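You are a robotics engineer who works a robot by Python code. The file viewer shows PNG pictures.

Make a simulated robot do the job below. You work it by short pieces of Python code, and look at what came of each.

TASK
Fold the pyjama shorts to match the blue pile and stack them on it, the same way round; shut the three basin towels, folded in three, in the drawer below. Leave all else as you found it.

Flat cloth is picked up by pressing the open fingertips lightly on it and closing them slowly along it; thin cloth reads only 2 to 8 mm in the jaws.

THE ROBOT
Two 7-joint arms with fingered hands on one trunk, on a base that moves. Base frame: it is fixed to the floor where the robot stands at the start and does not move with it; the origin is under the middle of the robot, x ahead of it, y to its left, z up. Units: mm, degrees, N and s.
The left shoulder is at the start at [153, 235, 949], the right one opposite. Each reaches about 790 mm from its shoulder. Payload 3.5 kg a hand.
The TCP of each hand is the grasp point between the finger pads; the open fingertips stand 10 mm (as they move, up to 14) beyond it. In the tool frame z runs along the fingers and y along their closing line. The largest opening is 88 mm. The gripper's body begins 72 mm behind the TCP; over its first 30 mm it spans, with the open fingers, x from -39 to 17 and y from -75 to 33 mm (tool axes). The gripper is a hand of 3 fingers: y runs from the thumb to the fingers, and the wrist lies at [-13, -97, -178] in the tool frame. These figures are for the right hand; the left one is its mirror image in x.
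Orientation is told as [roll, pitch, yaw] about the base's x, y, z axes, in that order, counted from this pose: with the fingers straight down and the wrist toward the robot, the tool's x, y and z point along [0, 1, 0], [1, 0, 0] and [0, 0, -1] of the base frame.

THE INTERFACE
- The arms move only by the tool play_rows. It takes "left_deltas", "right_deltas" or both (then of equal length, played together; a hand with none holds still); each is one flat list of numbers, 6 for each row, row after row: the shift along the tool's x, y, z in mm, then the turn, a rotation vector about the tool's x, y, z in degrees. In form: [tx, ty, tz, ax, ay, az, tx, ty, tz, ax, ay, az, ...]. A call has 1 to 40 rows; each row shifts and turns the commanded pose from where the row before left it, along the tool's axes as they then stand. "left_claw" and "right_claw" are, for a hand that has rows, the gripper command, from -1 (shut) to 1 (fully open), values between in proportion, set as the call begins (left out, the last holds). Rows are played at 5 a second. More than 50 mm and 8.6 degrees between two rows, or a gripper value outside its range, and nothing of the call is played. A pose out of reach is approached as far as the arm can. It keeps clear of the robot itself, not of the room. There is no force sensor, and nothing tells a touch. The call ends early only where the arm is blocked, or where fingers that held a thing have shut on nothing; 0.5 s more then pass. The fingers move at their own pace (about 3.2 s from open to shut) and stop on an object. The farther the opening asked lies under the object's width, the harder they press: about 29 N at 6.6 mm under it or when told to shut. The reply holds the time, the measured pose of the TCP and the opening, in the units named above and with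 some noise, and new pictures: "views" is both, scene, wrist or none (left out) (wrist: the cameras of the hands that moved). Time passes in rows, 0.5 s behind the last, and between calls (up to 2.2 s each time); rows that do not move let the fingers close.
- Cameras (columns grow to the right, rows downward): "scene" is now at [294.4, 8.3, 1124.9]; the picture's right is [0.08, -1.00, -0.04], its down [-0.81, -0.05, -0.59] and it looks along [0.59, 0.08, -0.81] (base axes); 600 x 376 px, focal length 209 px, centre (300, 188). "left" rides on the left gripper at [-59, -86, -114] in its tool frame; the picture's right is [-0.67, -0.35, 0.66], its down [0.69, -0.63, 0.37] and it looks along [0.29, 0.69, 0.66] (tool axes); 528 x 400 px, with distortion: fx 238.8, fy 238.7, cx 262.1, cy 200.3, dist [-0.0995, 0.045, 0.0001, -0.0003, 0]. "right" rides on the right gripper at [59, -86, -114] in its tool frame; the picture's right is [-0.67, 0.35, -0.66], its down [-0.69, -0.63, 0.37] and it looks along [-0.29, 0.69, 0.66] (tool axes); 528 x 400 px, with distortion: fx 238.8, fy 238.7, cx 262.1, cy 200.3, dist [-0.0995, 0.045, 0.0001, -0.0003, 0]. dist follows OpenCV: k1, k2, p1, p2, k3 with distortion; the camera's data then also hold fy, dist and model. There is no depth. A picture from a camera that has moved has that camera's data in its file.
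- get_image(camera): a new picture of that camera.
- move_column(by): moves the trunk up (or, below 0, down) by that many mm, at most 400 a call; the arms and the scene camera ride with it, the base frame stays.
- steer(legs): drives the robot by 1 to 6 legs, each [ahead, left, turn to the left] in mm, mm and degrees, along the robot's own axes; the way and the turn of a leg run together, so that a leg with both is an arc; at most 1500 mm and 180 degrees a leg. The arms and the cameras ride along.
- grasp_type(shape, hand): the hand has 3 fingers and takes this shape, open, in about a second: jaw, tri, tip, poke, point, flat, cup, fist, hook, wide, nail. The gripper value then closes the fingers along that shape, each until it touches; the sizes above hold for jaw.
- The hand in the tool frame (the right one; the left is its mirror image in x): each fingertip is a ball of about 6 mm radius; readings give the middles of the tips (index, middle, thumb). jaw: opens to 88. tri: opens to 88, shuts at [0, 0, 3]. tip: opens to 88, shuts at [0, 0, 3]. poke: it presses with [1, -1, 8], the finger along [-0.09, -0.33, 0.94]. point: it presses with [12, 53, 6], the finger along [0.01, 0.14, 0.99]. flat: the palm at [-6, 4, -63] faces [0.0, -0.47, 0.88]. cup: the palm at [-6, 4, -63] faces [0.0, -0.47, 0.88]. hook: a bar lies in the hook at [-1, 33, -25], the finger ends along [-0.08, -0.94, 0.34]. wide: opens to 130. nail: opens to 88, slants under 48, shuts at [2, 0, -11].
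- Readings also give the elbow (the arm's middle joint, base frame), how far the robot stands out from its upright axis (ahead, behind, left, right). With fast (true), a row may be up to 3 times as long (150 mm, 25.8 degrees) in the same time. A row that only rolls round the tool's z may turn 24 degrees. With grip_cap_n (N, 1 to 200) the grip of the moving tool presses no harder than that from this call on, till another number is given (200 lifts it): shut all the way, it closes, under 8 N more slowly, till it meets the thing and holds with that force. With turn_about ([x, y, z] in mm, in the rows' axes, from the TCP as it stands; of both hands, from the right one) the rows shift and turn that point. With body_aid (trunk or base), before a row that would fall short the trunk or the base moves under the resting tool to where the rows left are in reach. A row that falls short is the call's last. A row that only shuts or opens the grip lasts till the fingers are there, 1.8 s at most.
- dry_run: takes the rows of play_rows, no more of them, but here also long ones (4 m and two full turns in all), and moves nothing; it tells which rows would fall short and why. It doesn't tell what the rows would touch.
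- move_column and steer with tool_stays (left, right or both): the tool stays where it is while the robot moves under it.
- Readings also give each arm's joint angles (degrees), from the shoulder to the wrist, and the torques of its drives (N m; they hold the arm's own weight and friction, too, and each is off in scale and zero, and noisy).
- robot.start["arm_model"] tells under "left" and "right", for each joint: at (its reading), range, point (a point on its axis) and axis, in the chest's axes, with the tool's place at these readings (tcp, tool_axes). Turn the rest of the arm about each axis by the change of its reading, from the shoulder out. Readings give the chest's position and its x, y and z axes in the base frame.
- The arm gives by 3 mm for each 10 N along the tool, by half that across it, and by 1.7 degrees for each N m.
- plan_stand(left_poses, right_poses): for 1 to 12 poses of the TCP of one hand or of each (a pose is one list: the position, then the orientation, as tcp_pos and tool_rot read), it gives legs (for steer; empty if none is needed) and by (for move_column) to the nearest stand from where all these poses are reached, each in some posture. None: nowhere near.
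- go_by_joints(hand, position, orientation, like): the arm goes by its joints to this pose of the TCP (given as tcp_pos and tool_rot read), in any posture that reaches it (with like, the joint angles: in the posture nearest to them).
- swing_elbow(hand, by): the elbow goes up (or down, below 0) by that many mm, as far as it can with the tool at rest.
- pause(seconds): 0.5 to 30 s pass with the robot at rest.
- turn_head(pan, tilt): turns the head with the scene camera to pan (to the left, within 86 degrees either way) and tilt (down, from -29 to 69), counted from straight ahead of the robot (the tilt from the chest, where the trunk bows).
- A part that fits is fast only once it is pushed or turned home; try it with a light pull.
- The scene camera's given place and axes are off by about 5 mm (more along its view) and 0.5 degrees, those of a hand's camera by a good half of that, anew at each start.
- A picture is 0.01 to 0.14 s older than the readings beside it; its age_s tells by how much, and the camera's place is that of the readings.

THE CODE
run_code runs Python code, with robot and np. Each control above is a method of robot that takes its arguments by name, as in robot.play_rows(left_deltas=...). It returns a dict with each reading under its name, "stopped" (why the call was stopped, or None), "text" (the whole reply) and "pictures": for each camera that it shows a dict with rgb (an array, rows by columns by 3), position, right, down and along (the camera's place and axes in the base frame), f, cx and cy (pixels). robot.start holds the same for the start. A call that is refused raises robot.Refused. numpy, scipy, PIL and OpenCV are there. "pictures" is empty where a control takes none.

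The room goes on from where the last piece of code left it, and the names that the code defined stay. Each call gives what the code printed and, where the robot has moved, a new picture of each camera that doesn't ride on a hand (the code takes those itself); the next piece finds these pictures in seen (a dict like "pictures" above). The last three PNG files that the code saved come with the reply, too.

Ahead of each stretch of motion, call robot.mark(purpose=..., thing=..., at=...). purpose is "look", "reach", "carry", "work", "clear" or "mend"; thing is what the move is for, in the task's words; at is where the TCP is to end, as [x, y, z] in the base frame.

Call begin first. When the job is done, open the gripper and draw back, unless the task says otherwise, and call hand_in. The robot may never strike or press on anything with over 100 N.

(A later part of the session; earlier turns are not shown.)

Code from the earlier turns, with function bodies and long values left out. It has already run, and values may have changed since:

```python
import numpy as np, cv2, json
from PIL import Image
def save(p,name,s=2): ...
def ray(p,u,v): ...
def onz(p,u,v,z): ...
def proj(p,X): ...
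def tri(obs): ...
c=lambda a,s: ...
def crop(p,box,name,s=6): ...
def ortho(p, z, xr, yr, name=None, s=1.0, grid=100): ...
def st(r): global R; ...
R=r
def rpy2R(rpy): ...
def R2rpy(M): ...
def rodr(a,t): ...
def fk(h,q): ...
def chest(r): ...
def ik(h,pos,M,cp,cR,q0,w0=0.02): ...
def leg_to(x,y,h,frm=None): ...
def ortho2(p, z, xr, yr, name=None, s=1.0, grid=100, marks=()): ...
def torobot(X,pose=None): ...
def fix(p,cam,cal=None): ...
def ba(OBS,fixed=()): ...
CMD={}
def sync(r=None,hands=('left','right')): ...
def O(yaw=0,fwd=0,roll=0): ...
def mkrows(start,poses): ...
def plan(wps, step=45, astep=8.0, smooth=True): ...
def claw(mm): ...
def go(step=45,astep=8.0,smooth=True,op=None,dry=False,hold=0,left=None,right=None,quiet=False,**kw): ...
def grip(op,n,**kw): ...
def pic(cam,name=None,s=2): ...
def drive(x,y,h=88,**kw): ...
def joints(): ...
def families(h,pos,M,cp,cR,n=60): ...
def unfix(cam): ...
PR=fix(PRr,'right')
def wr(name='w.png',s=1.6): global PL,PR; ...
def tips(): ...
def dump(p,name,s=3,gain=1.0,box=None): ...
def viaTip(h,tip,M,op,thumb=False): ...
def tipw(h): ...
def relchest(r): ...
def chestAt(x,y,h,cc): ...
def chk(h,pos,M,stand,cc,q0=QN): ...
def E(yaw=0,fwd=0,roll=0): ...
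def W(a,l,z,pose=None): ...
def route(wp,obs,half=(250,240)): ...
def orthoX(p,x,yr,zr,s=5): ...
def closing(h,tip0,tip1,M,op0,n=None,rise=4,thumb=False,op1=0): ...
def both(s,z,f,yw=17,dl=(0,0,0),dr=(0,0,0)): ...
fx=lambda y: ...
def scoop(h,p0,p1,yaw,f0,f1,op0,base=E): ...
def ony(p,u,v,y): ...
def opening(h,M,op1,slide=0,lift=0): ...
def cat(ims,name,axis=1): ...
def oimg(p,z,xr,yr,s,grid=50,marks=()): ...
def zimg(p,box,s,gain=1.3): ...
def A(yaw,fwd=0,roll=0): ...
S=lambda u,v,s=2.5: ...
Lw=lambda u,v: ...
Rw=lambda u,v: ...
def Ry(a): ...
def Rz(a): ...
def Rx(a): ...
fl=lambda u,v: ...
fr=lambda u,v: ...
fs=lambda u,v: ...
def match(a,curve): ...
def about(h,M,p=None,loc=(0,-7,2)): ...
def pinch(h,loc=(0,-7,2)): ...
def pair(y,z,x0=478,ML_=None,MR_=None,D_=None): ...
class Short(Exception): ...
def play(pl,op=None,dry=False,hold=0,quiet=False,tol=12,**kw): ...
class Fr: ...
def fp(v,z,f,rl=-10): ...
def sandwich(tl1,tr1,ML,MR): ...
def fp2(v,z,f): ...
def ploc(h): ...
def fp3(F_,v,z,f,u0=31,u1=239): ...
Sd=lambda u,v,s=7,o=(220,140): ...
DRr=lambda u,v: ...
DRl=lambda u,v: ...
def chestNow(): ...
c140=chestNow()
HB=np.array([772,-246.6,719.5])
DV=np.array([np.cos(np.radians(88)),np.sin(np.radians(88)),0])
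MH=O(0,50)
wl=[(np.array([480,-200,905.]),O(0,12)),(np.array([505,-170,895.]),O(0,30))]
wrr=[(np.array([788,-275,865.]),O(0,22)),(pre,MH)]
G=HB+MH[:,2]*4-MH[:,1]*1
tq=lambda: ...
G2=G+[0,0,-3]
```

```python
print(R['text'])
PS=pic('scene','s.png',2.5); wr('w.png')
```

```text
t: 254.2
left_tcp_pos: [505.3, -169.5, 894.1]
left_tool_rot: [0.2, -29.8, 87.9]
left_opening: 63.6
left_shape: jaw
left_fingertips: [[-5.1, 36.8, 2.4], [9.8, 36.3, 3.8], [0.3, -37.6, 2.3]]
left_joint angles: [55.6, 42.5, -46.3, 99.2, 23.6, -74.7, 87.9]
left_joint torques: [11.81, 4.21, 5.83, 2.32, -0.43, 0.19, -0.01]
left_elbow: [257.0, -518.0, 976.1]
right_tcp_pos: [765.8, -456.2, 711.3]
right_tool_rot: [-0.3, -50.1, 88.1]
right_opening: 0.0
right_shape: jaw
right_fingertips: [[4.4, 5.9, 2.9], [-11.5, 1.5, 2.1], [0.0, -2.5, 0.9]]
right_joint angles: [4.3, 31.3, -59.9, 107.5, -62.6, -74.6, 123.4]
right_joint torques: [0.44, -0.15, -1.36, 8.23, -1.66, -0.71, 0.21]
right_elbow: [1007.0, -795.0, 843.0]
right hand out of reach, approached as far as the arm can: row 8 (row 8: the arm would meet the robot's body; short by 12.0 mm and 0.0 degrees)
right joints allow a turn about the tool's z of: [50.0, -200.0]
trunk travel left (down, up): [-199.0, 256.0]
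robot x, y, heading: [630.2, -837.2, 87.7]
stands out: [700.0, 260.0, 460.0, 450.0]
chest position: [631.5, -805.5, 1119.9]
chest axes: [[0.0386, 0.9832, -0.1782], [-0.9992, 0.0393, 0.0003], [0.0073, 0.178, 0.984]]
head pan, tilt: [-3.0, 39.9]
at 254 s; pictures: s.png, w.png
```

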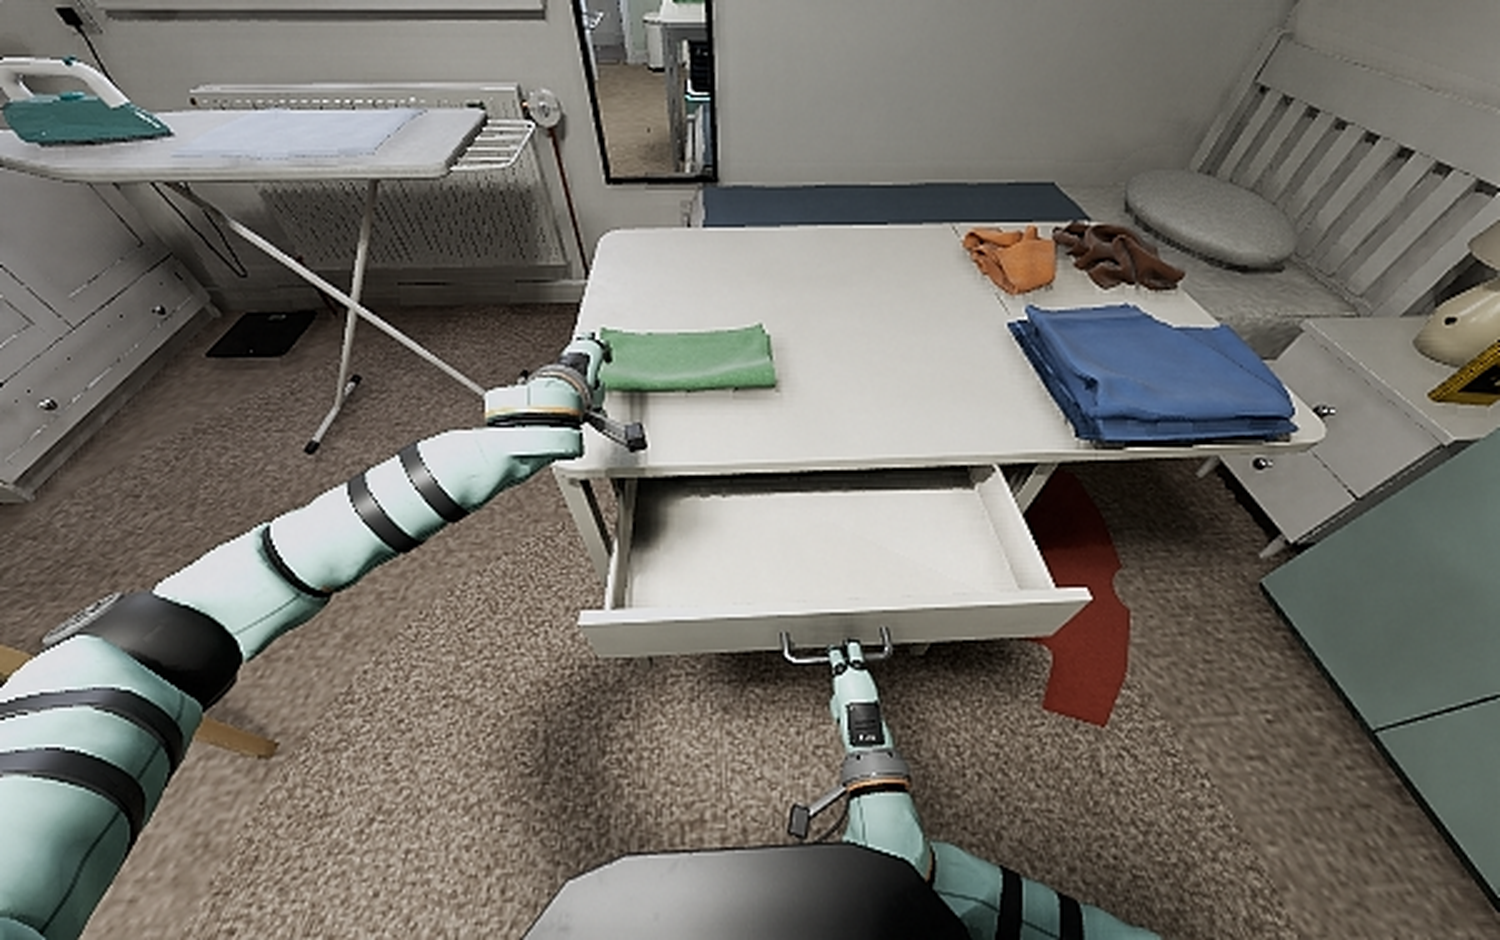

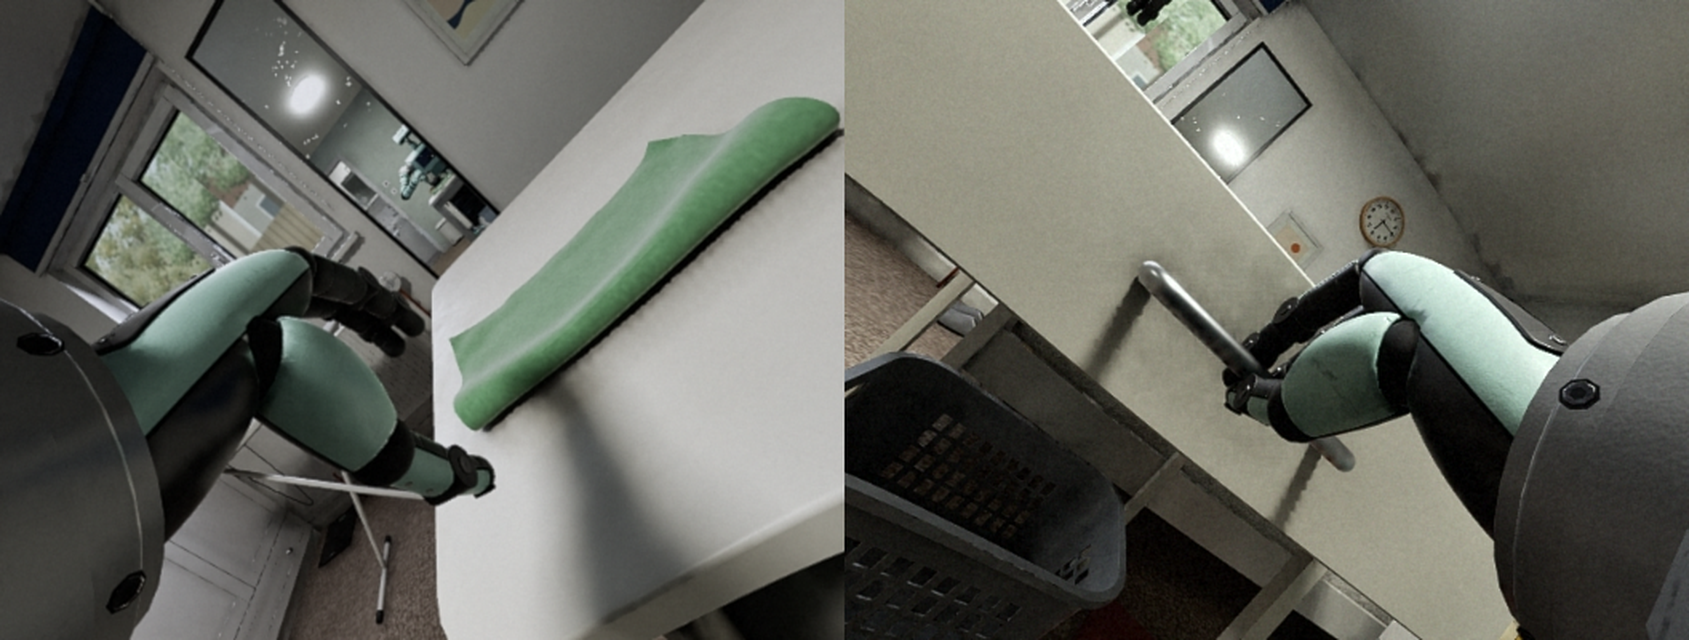

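```python
FD=Fr((772,-214),-2)  # u from the drawer's middle, v from the shut front's face
dump(PS,'d.png',6,1.0,(220,170,450,275))
for z in (675,682,690): print(z,[FD.inv(onz(*S(u,v),z)).round() for u,v in [(972,488),(1021,588),(622,606),(640,502)]])
for z in (760,768,774): print(z,[FD.inv(onz(*S(u,v),z)).round() for u,v in [(582,612),(1086,588),(1091,598),(609,608),(1053,588),(992,466),(626,480)]])
ortho2(PS,682,(450,1100),(-480,-50),'o.png',2,50);
```

```text
675 [array([264.,  23., 675.]), array([ 274., -150.,  675.]), array([-263., -148.,  675.]), array([-253.,   21.,  675.])]
682 [array([260.,  18., 682.]), array([ 270., -153.,  682.]), array([-261., -152.,  682.]), array([-251.,   16.,  682.])]
690 [array([255.,  12., 690.]), array([ 265., -157.,  690.]), array([-259., -155.,  690.]), array([-250.,   10.,  690.])]
760 [array([-288., -194.,  760.]), array([ 300., -194.,  760.]), array([ 300., -207.,  760.]), array([-258., -191.,  760.]), array([ 261., -192.,  760.]), array([255.,  -3., 760.]), array([-257.,   -4.,  760.])]
768 [array([-285., -198.,  768.]), array([ 294., -198.,  768.]), array([ 294., -211.,  768.]), array([-256., -195.,  768.]), array([ 256., -196.,  768.]), array([250., -10., 768.]), array([-255.,  -10.,  768.])]
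774 [array([-284., -201.,  774.]), array([ 290., -201.,  774.]), array([ 290., -213.,  774.]), array([-254., -198.,  774.]), array([ 252., -199.,  774.]), array([246., -15., 774.]), array([-253.,  -15.,  774.])]
at 254 s; pictures: d.png, o.png
```

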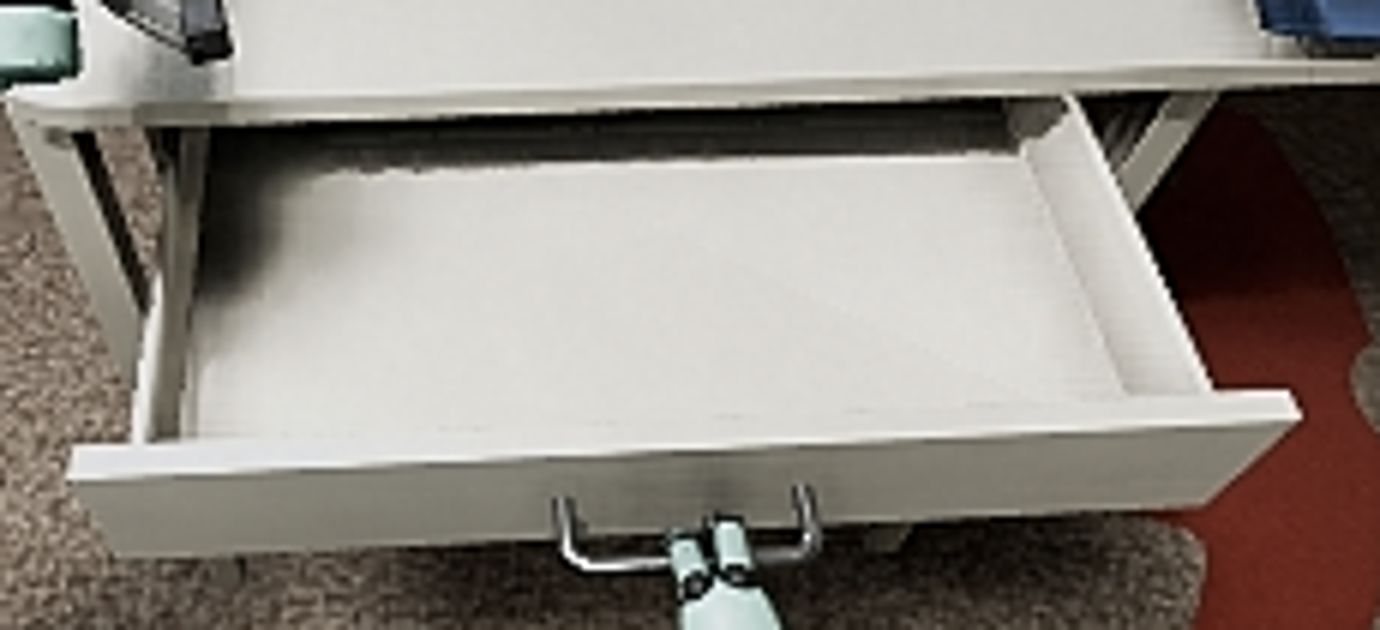

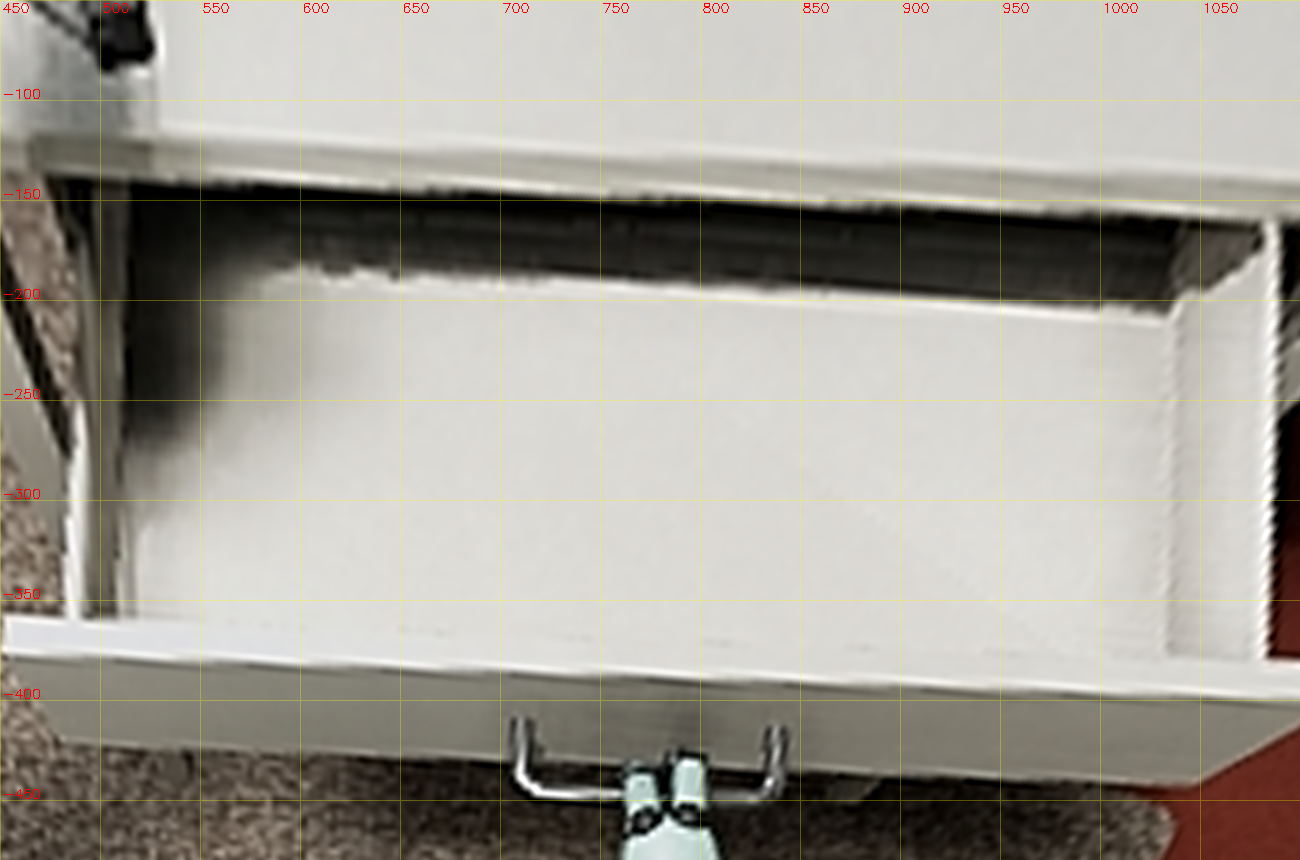

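```python
print(robot.start['pictures'].keys())
cands=[k for k,v in globals().items() if isinstance(v,dict) and 'rgb' in v]
print([(k,np.round(globals()[k]['position'])) for k in cands])
a=(255*(PR['rgb']/255.)**0.5).astype(np.uint8); Image.fromarray(a).resize((1584,1200),Image.LANCZOS).save('z.png')
ims=[robot.start['pictures'][k]['rgb'] for k in ('left','right') if k in robot.start['pictures']]
if ims:
    a=(255*(np.hstack(ims)/255.)**0.6).astype(np.uint8); Image.fromarray(a).resize((int(a.shape[1]*1.6),int(a.shape[0]*1.6)),Image.LANCZOS).save('st.png')
```

```text
dict_keys(['scene', 'right', 'left'])
[('p', array([ 601., -496., 1322.])), ('P0', array([ 294.,    8., 1125.])), ('PL0', array([441., 136., 940.])), ('PR0', array([ 396., -229.,  953.])), ('P1', array([ 155.,    8., 1379.])), ('P2', array([  89.,  -83., 1371.])), ('P3', array([ 268., -630., 1372.])), ('PRx', array([1027., -252., 1133.])), ('PLx', array([ 494., -282., 1120.])), ('P4', array([ 804., -504., 1353.])), ('PR4', array([1027., -252., 1133.])), ('P5', array([ 736., -311., 1357.])), ('PL', array([ 561., -305.,  950.])), ('PR', array([ 703., -596.,  719.])), ('PLr', array([ 529.,  109., 1009.])), ('PRr', array([ 843.,  114., 1006.])), ('P6r', array([ 744., -172., 1106.])), ('PS', array([ 641., -670., 1321.])), ('P4c', array([ 802., -512., 1358.])), ('P5c', array([ 736., -311., 1357.])), ('PS2', array([ 158.,   45., 1255.])), ('PR4c', array([1028., -253., 1134.]))]
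at 254 s; pictures: z.png, st.png
```

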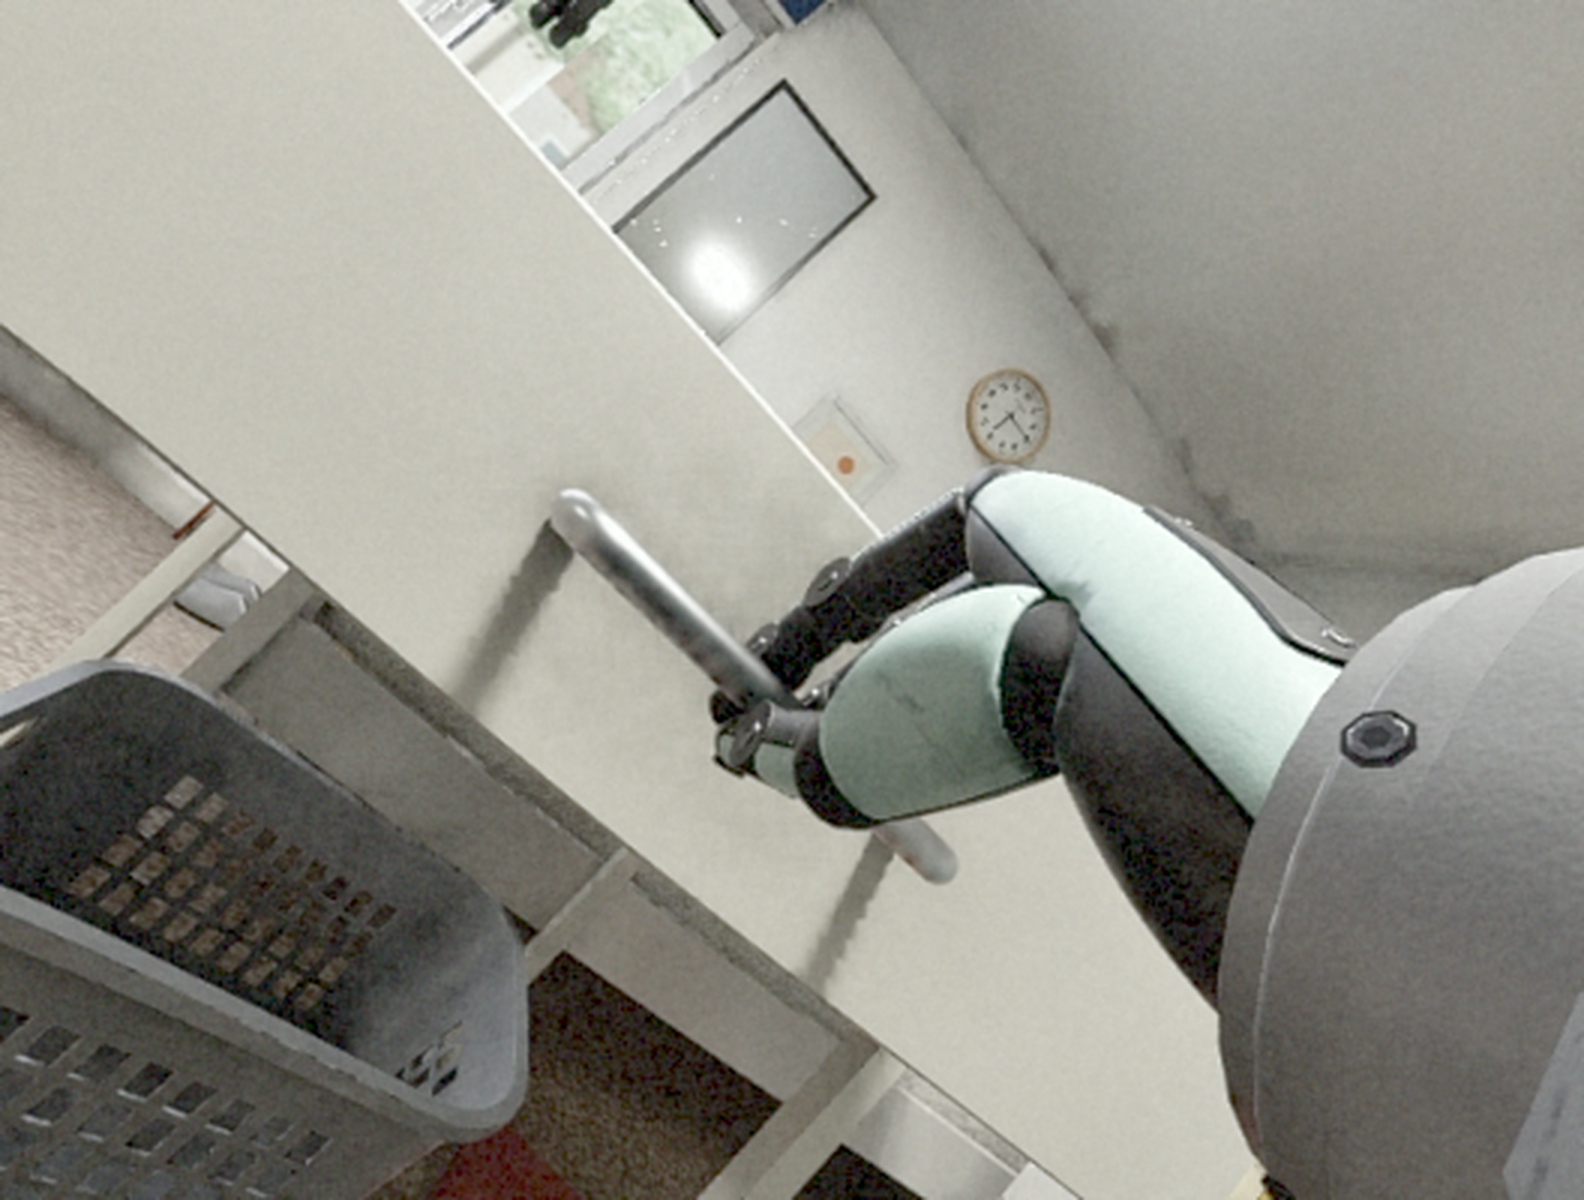

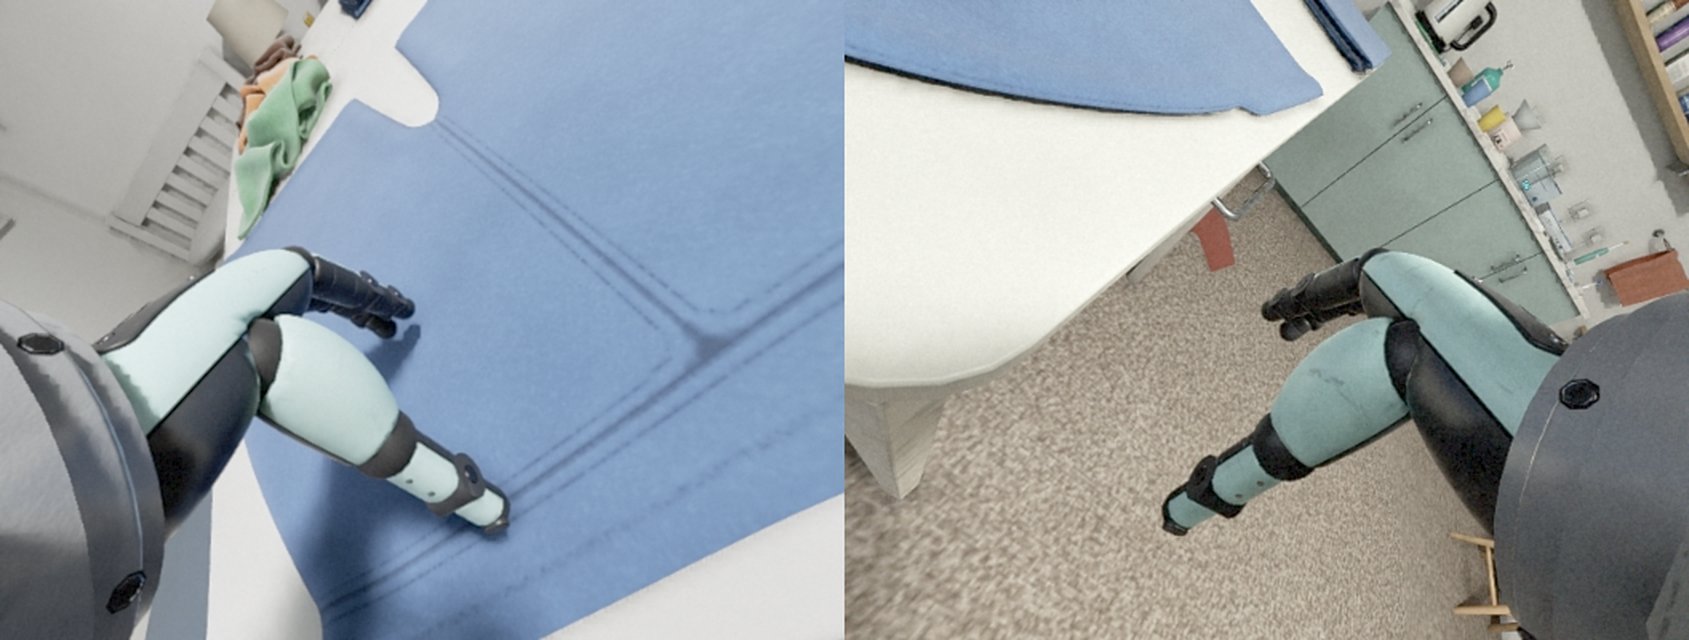

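```python
p0,M0=CMD['right']; print(p0)
bar=p0+M0@[0,0,-7]; print('bar',bar)
rel=[(p0+[0,-2,1],O(0,50)),(p0+[0,-5,4],O(0,49)),(p0+[0,-8,7],O(0,48)),(p0+[0,-10,10],O(0,47)),(p0+[0,-12,14],O(0,46)),(p0+[0,-14,24],O(0,45)),(p0+[0,-15,45],O(0,44)),(p0+[0,-14,75],O(0,44)),(p0+[0,-5,105],O(0,44)),(p0+[-5,25,125],O(0,44)),(p0+[-15,65,130],O(0,44)),(p0+[-25,105,130],O(0,44))]
play({'right':rel},dry=True)
stand=(632,-775,88)
for h,x,y in (('left',510,-107),('right',697,-115)):
    q=np.array(R[h+'_joint angles'])
    q=chk(h,*viaTip(h,[x,y,806.5],O(0,13),56,True),stand,c140,q)
    q=chk(h,*viaTip(h,[x,y+38,812],O(0,34),0,True),stand,c140,q)
    q=chk(h,[x+45,-260,840],O(0,20),stand,c140,q)
    q=chk(h,[x+45,-350,705],O(0,5),stand,c140,q)
```

```text
[ 765.8 -456.2  711.3]
bar [ 765.59 -461.57  715.79]
DRY 12 every row is in reach
right fingertips at the last pose, as now bent (base frame): [[735.0, -352.0, 845.0], [751.0, -355.0, 843.0], [740.0, -358.0, 841.0]]
left [511. -74. 816.] err 0 [ 63.  33. -49.  70.  39. -64.  72.] elb [ 315. -432.  983.] wr [ 494. -208.  968.]
left [510. -65. 817.] err 0 [ 54.  32. -48.  75.   1. -52.  89.] elb [ 306. -461.  943.] wr [ 491. -244.  910.]
left [ 555 -260  840] err 0 [  36.   28.  -40.  119.   23. -101.   87.] elb [ 298. -537.  877.] wr [ 537. -411.  974.]
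left [ 555 -350  705] err 0 [ 24.  28. -49. 114.  20. -95.  91.] elb [ 288. -600.  849.] wr [ 538. -462.  874.]
right [698. -82. 816.] err 0 [ 64.  11. -35.  59.  23. -70.  67.] elb [ 868. -454.  956.] wr [ 706. -217.  968.]
right [697. -73. 817.] err 0 [ 57.  12. -42.  64.  -8. -56.  85.] elb [ 883. -476.  926.] wr [ 704. -253.  911.]
right [ 742 -260  840] err 0 [ 31.  18. -33. 117.  17. -97.  74.] elb [ 942. -586.  851.] wr [ 749. -412.  974.]
right [ 742 -350  705] err 0 [ 18.  20. -40. 113.  16. -92.  77.] elb [ 956. -659.  829.] wr [ 751. -462.  874.]
at 254 s; pictures: scene
```

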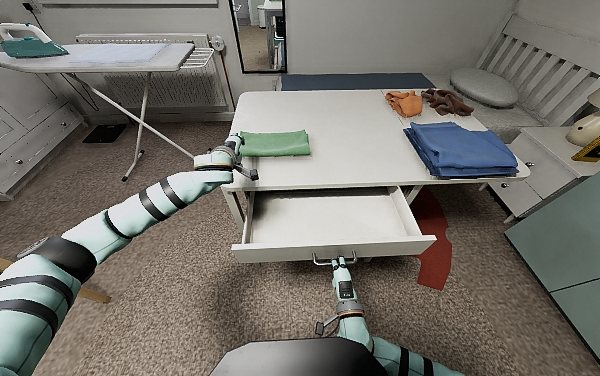

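```python
robot.mark(purpose='reach',thing='green basin towel',at=[697,-82,816])
rel2=[(p0,O(0,50)),(p0+[0,-1,1],O(0,50))]+rel
r=play({'right':rel2},op={'right':44})
PS=pic('scene'); wr('w.png'); joints()
a=(255*(PR['rgb']/255.)**0.6).astype(np.uint8); Image.fromarray(a).resize((1584,1200),Image.LANCZOS).save('z.png')
```

```text
t: 258.1 | stopped: None | left_tcp_pos: [504.9, -170.5, 894.8] | left_tool_rot: [0.1, -29.9, 87.9] | left_opening: 63.6 | right_tcp_pos: [739.4, -356.8, 842.3] | right_tool_rot: [0.5, -43.9, 87.9] | right_opening: 44.5 | robot x, y, heading: [630.2, -837.2, 87.8]
[[55.7, 42.4, -46.4, 98.9, 23.5, -74.5, 87.8], [19.6, 26.0, -46.8, 123.3, -23.7, -78.2, 88.1]] [[258.0, -517.0, 976.0], [982.0, -705.0, 841.0]] [-199.0, 256.0]
at 258 s; pictures: scene, w.png, z.png
```

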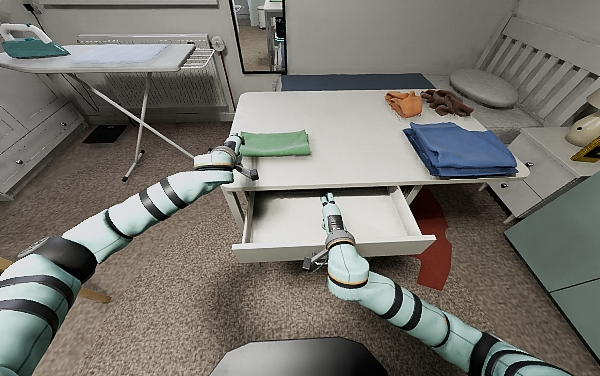

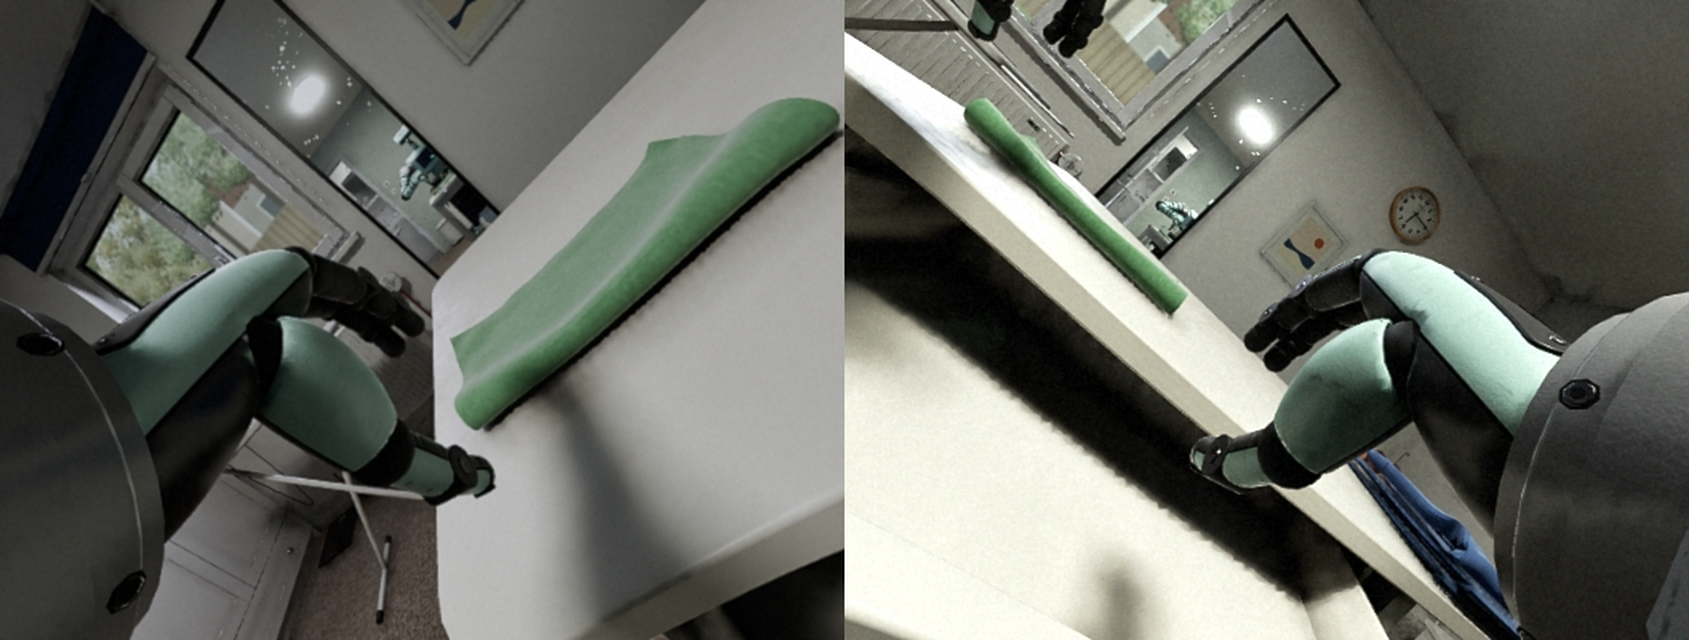

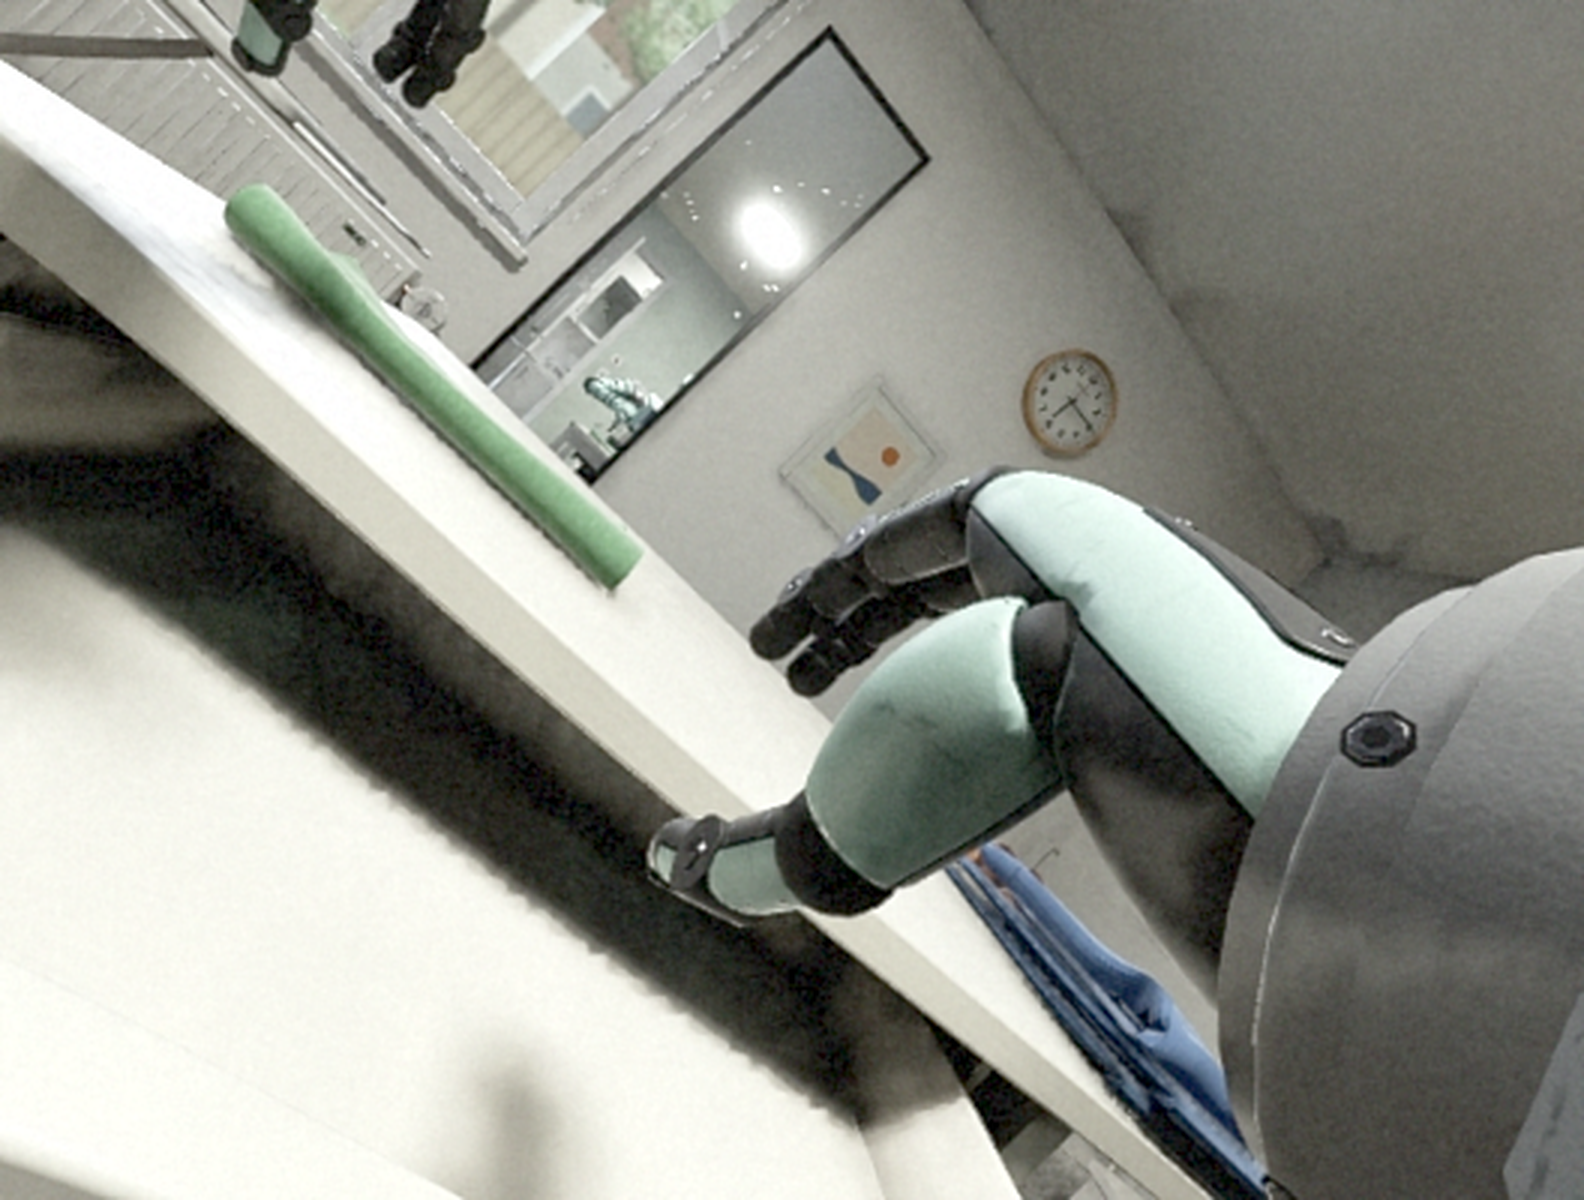

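```python
acc=np.mean([pic('right')['rgb'].astype(float) for _ in range(10)],0)
a=(255*np.clip(acc/110,0,1)**0.6).astype(np.uint8); Image.fromarray(a[80:400,0:400]).resize((1600,1280),Image.LANCZOS).save('z.png')
PA=dict(PR); PA['rgb']=a
ortho2(PA,683,(430,1100),(-420,120),'o.png',1.8,50);
print(tri([(PR,c(860,3),c(1127,3)),S(972,488)]))
```

```text
(array([1025.9, -209.2,  691.3]), [3.0, 3.0])
at 258 s; pictures: z.png, o.png
```

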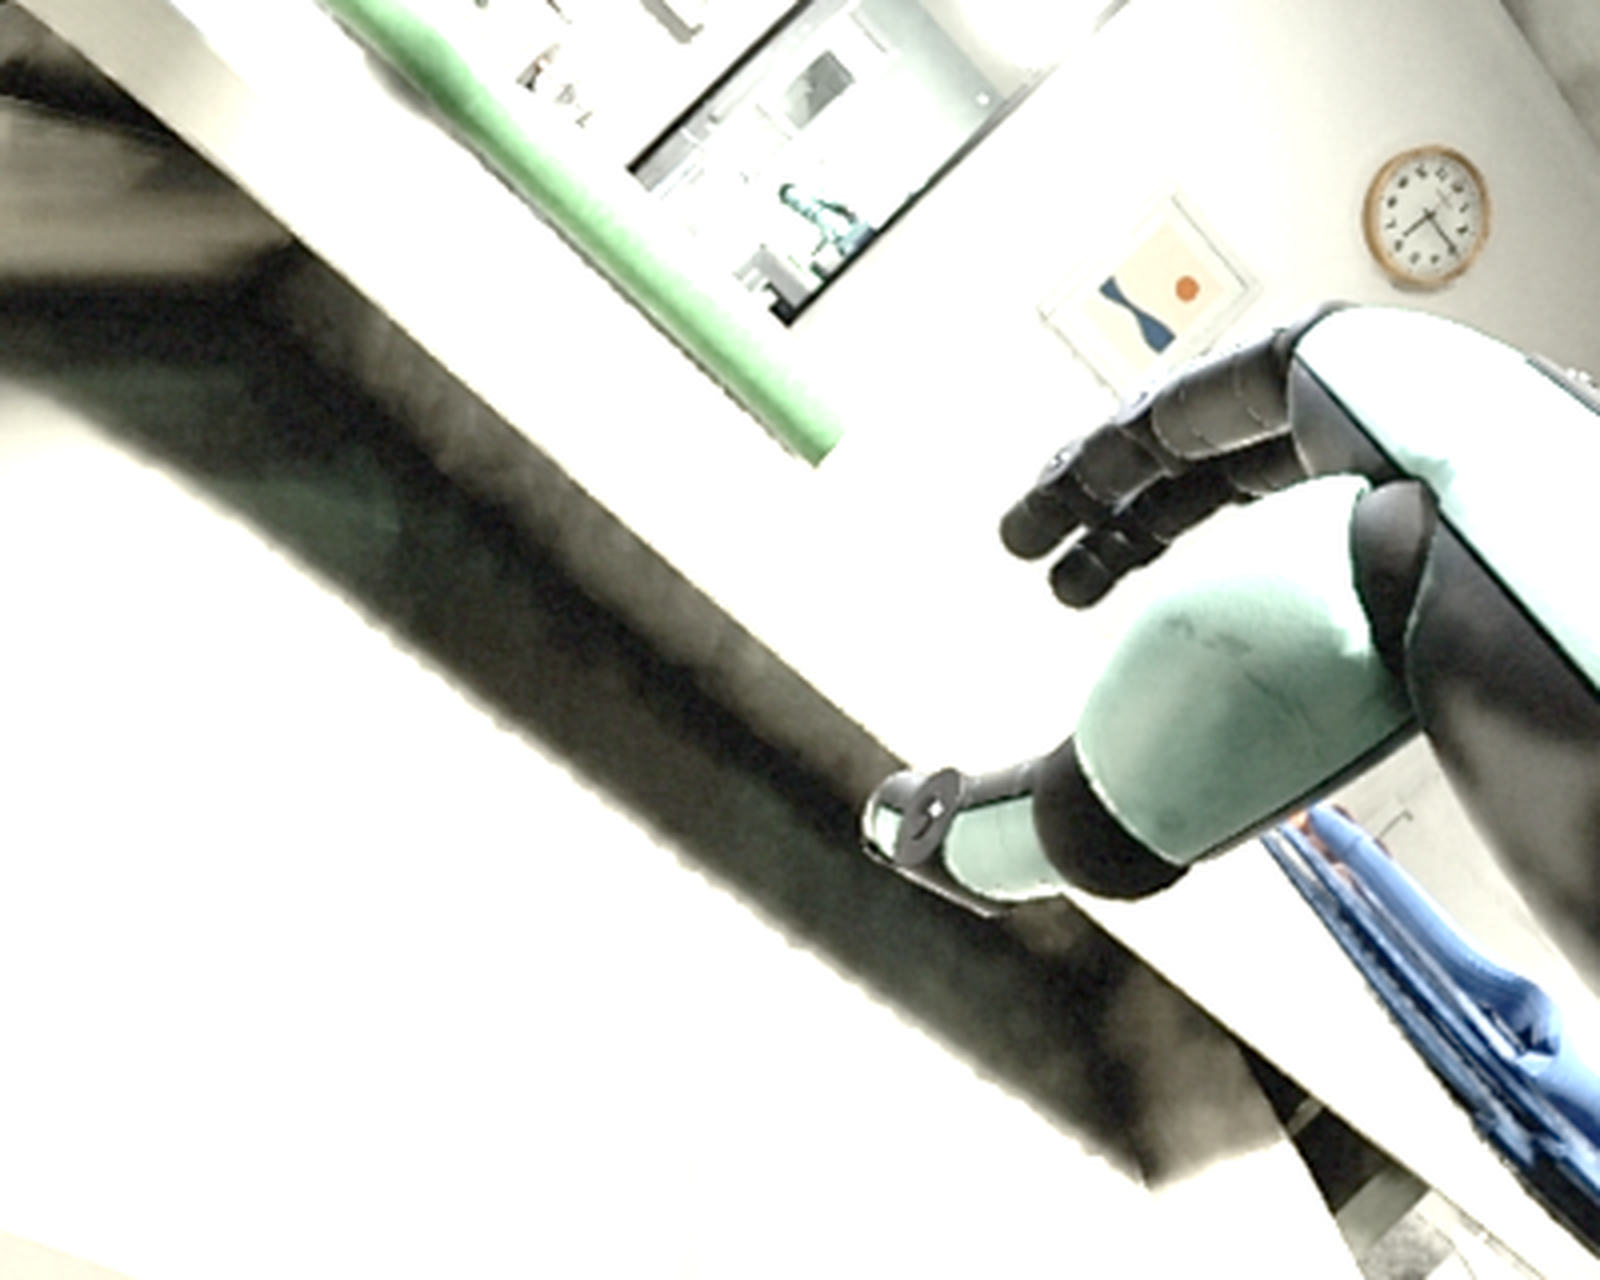

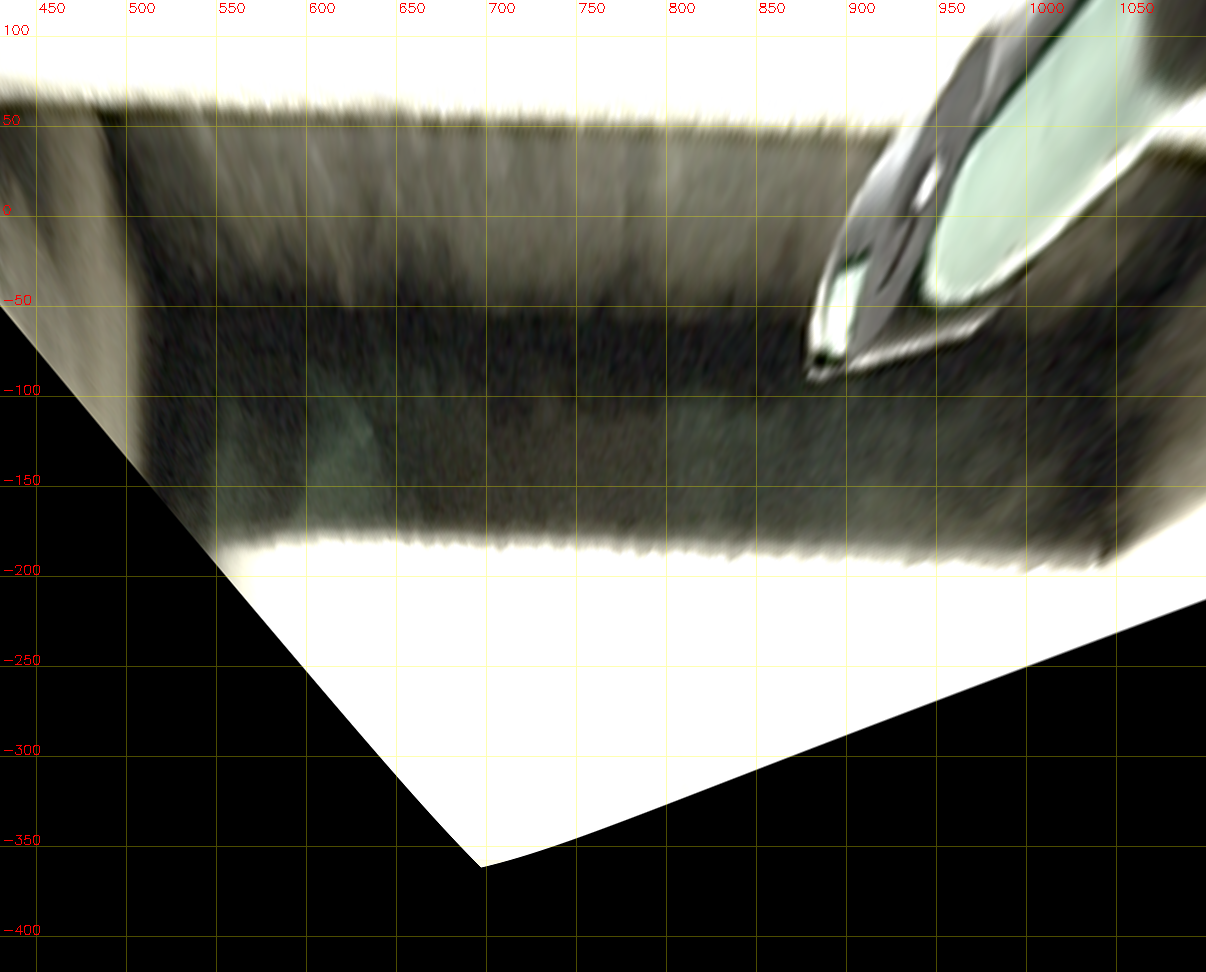

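```python
M=O(0,15); Pp=FD(0,-204,762)
w1=[(FD(-12,-190,822),O(0,24)),(FD(0,-203,795),O(0,16)),(Pp,M)]
pl=plan({'right':w1},step=22,astep=7)
pl['right']+=[(Pp-DV*d,M) for d in (6,13,19,25,31,36)]
play({'right':pl['right']+[(Pp-DV*56,M)]},dry=True)
robot.mark(purpose='mend',thing='drawer',at=[float(x) for x in Pp-DV*56])
r=play(pl); tips(); tq(); joints(); print(CMD['right'][0])
PS=pic('scene'); wr('w.png')
print([FD.inv(onz(*S(u,v),774)).round() for u,v in [(582,612)]])
dump(PS,'d.png',6,1.0,(220,170,460,300))
```

```text
DRY 13 every row is in reach
right fingertips at the last pose, as now bent (base frame): [[758.0, -452.0, 767.0], [772.0, -452.0, 768.0], [761.0, -507.0, 754.0]]
t: 261.0 | stopped: None | left_tcp_pos: [504.8, -169.5, 894.0] | left_tool_rot: [0.1, -29.8, 87.9] | left_opening: 63.6 | right_tcp_pos: [763.2, -455.8, 762.8] | right_tool_rot: [0.2, -14.8, 87.9] | right_opening: 47.0 | robot x, y, heading: [630.2, -837.1, 87.7]
tips [[-5.1, 36.8, 2.4], [9.8, 36.3, 3.8], [0.3, -37.6, 2.3]] [[5.3, 30.0, 2.8], [-9.2, 29.9, 2.5], [-0.7, -29.0, 2.3]]
[[-0.87, 1.17, -1.99, 5.61, 0.95, 0.01, 0.03]]
[[55.5, 42.4, -46.4, 99.0, 23.4, -74.5, 87.9], [5.7, 24.5, -41.4, 132.6, 3.8, -92.5, 76.7]] [[257.0, -518.0, 976.0], [979.0, -781.0, 832.0]] [-199.0, 256.0]
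[ 763.62 -453.85  762.  ]
[array([-284., -200.,  774.])]
at 261 s; pictures: scene, w.png, d.png
```

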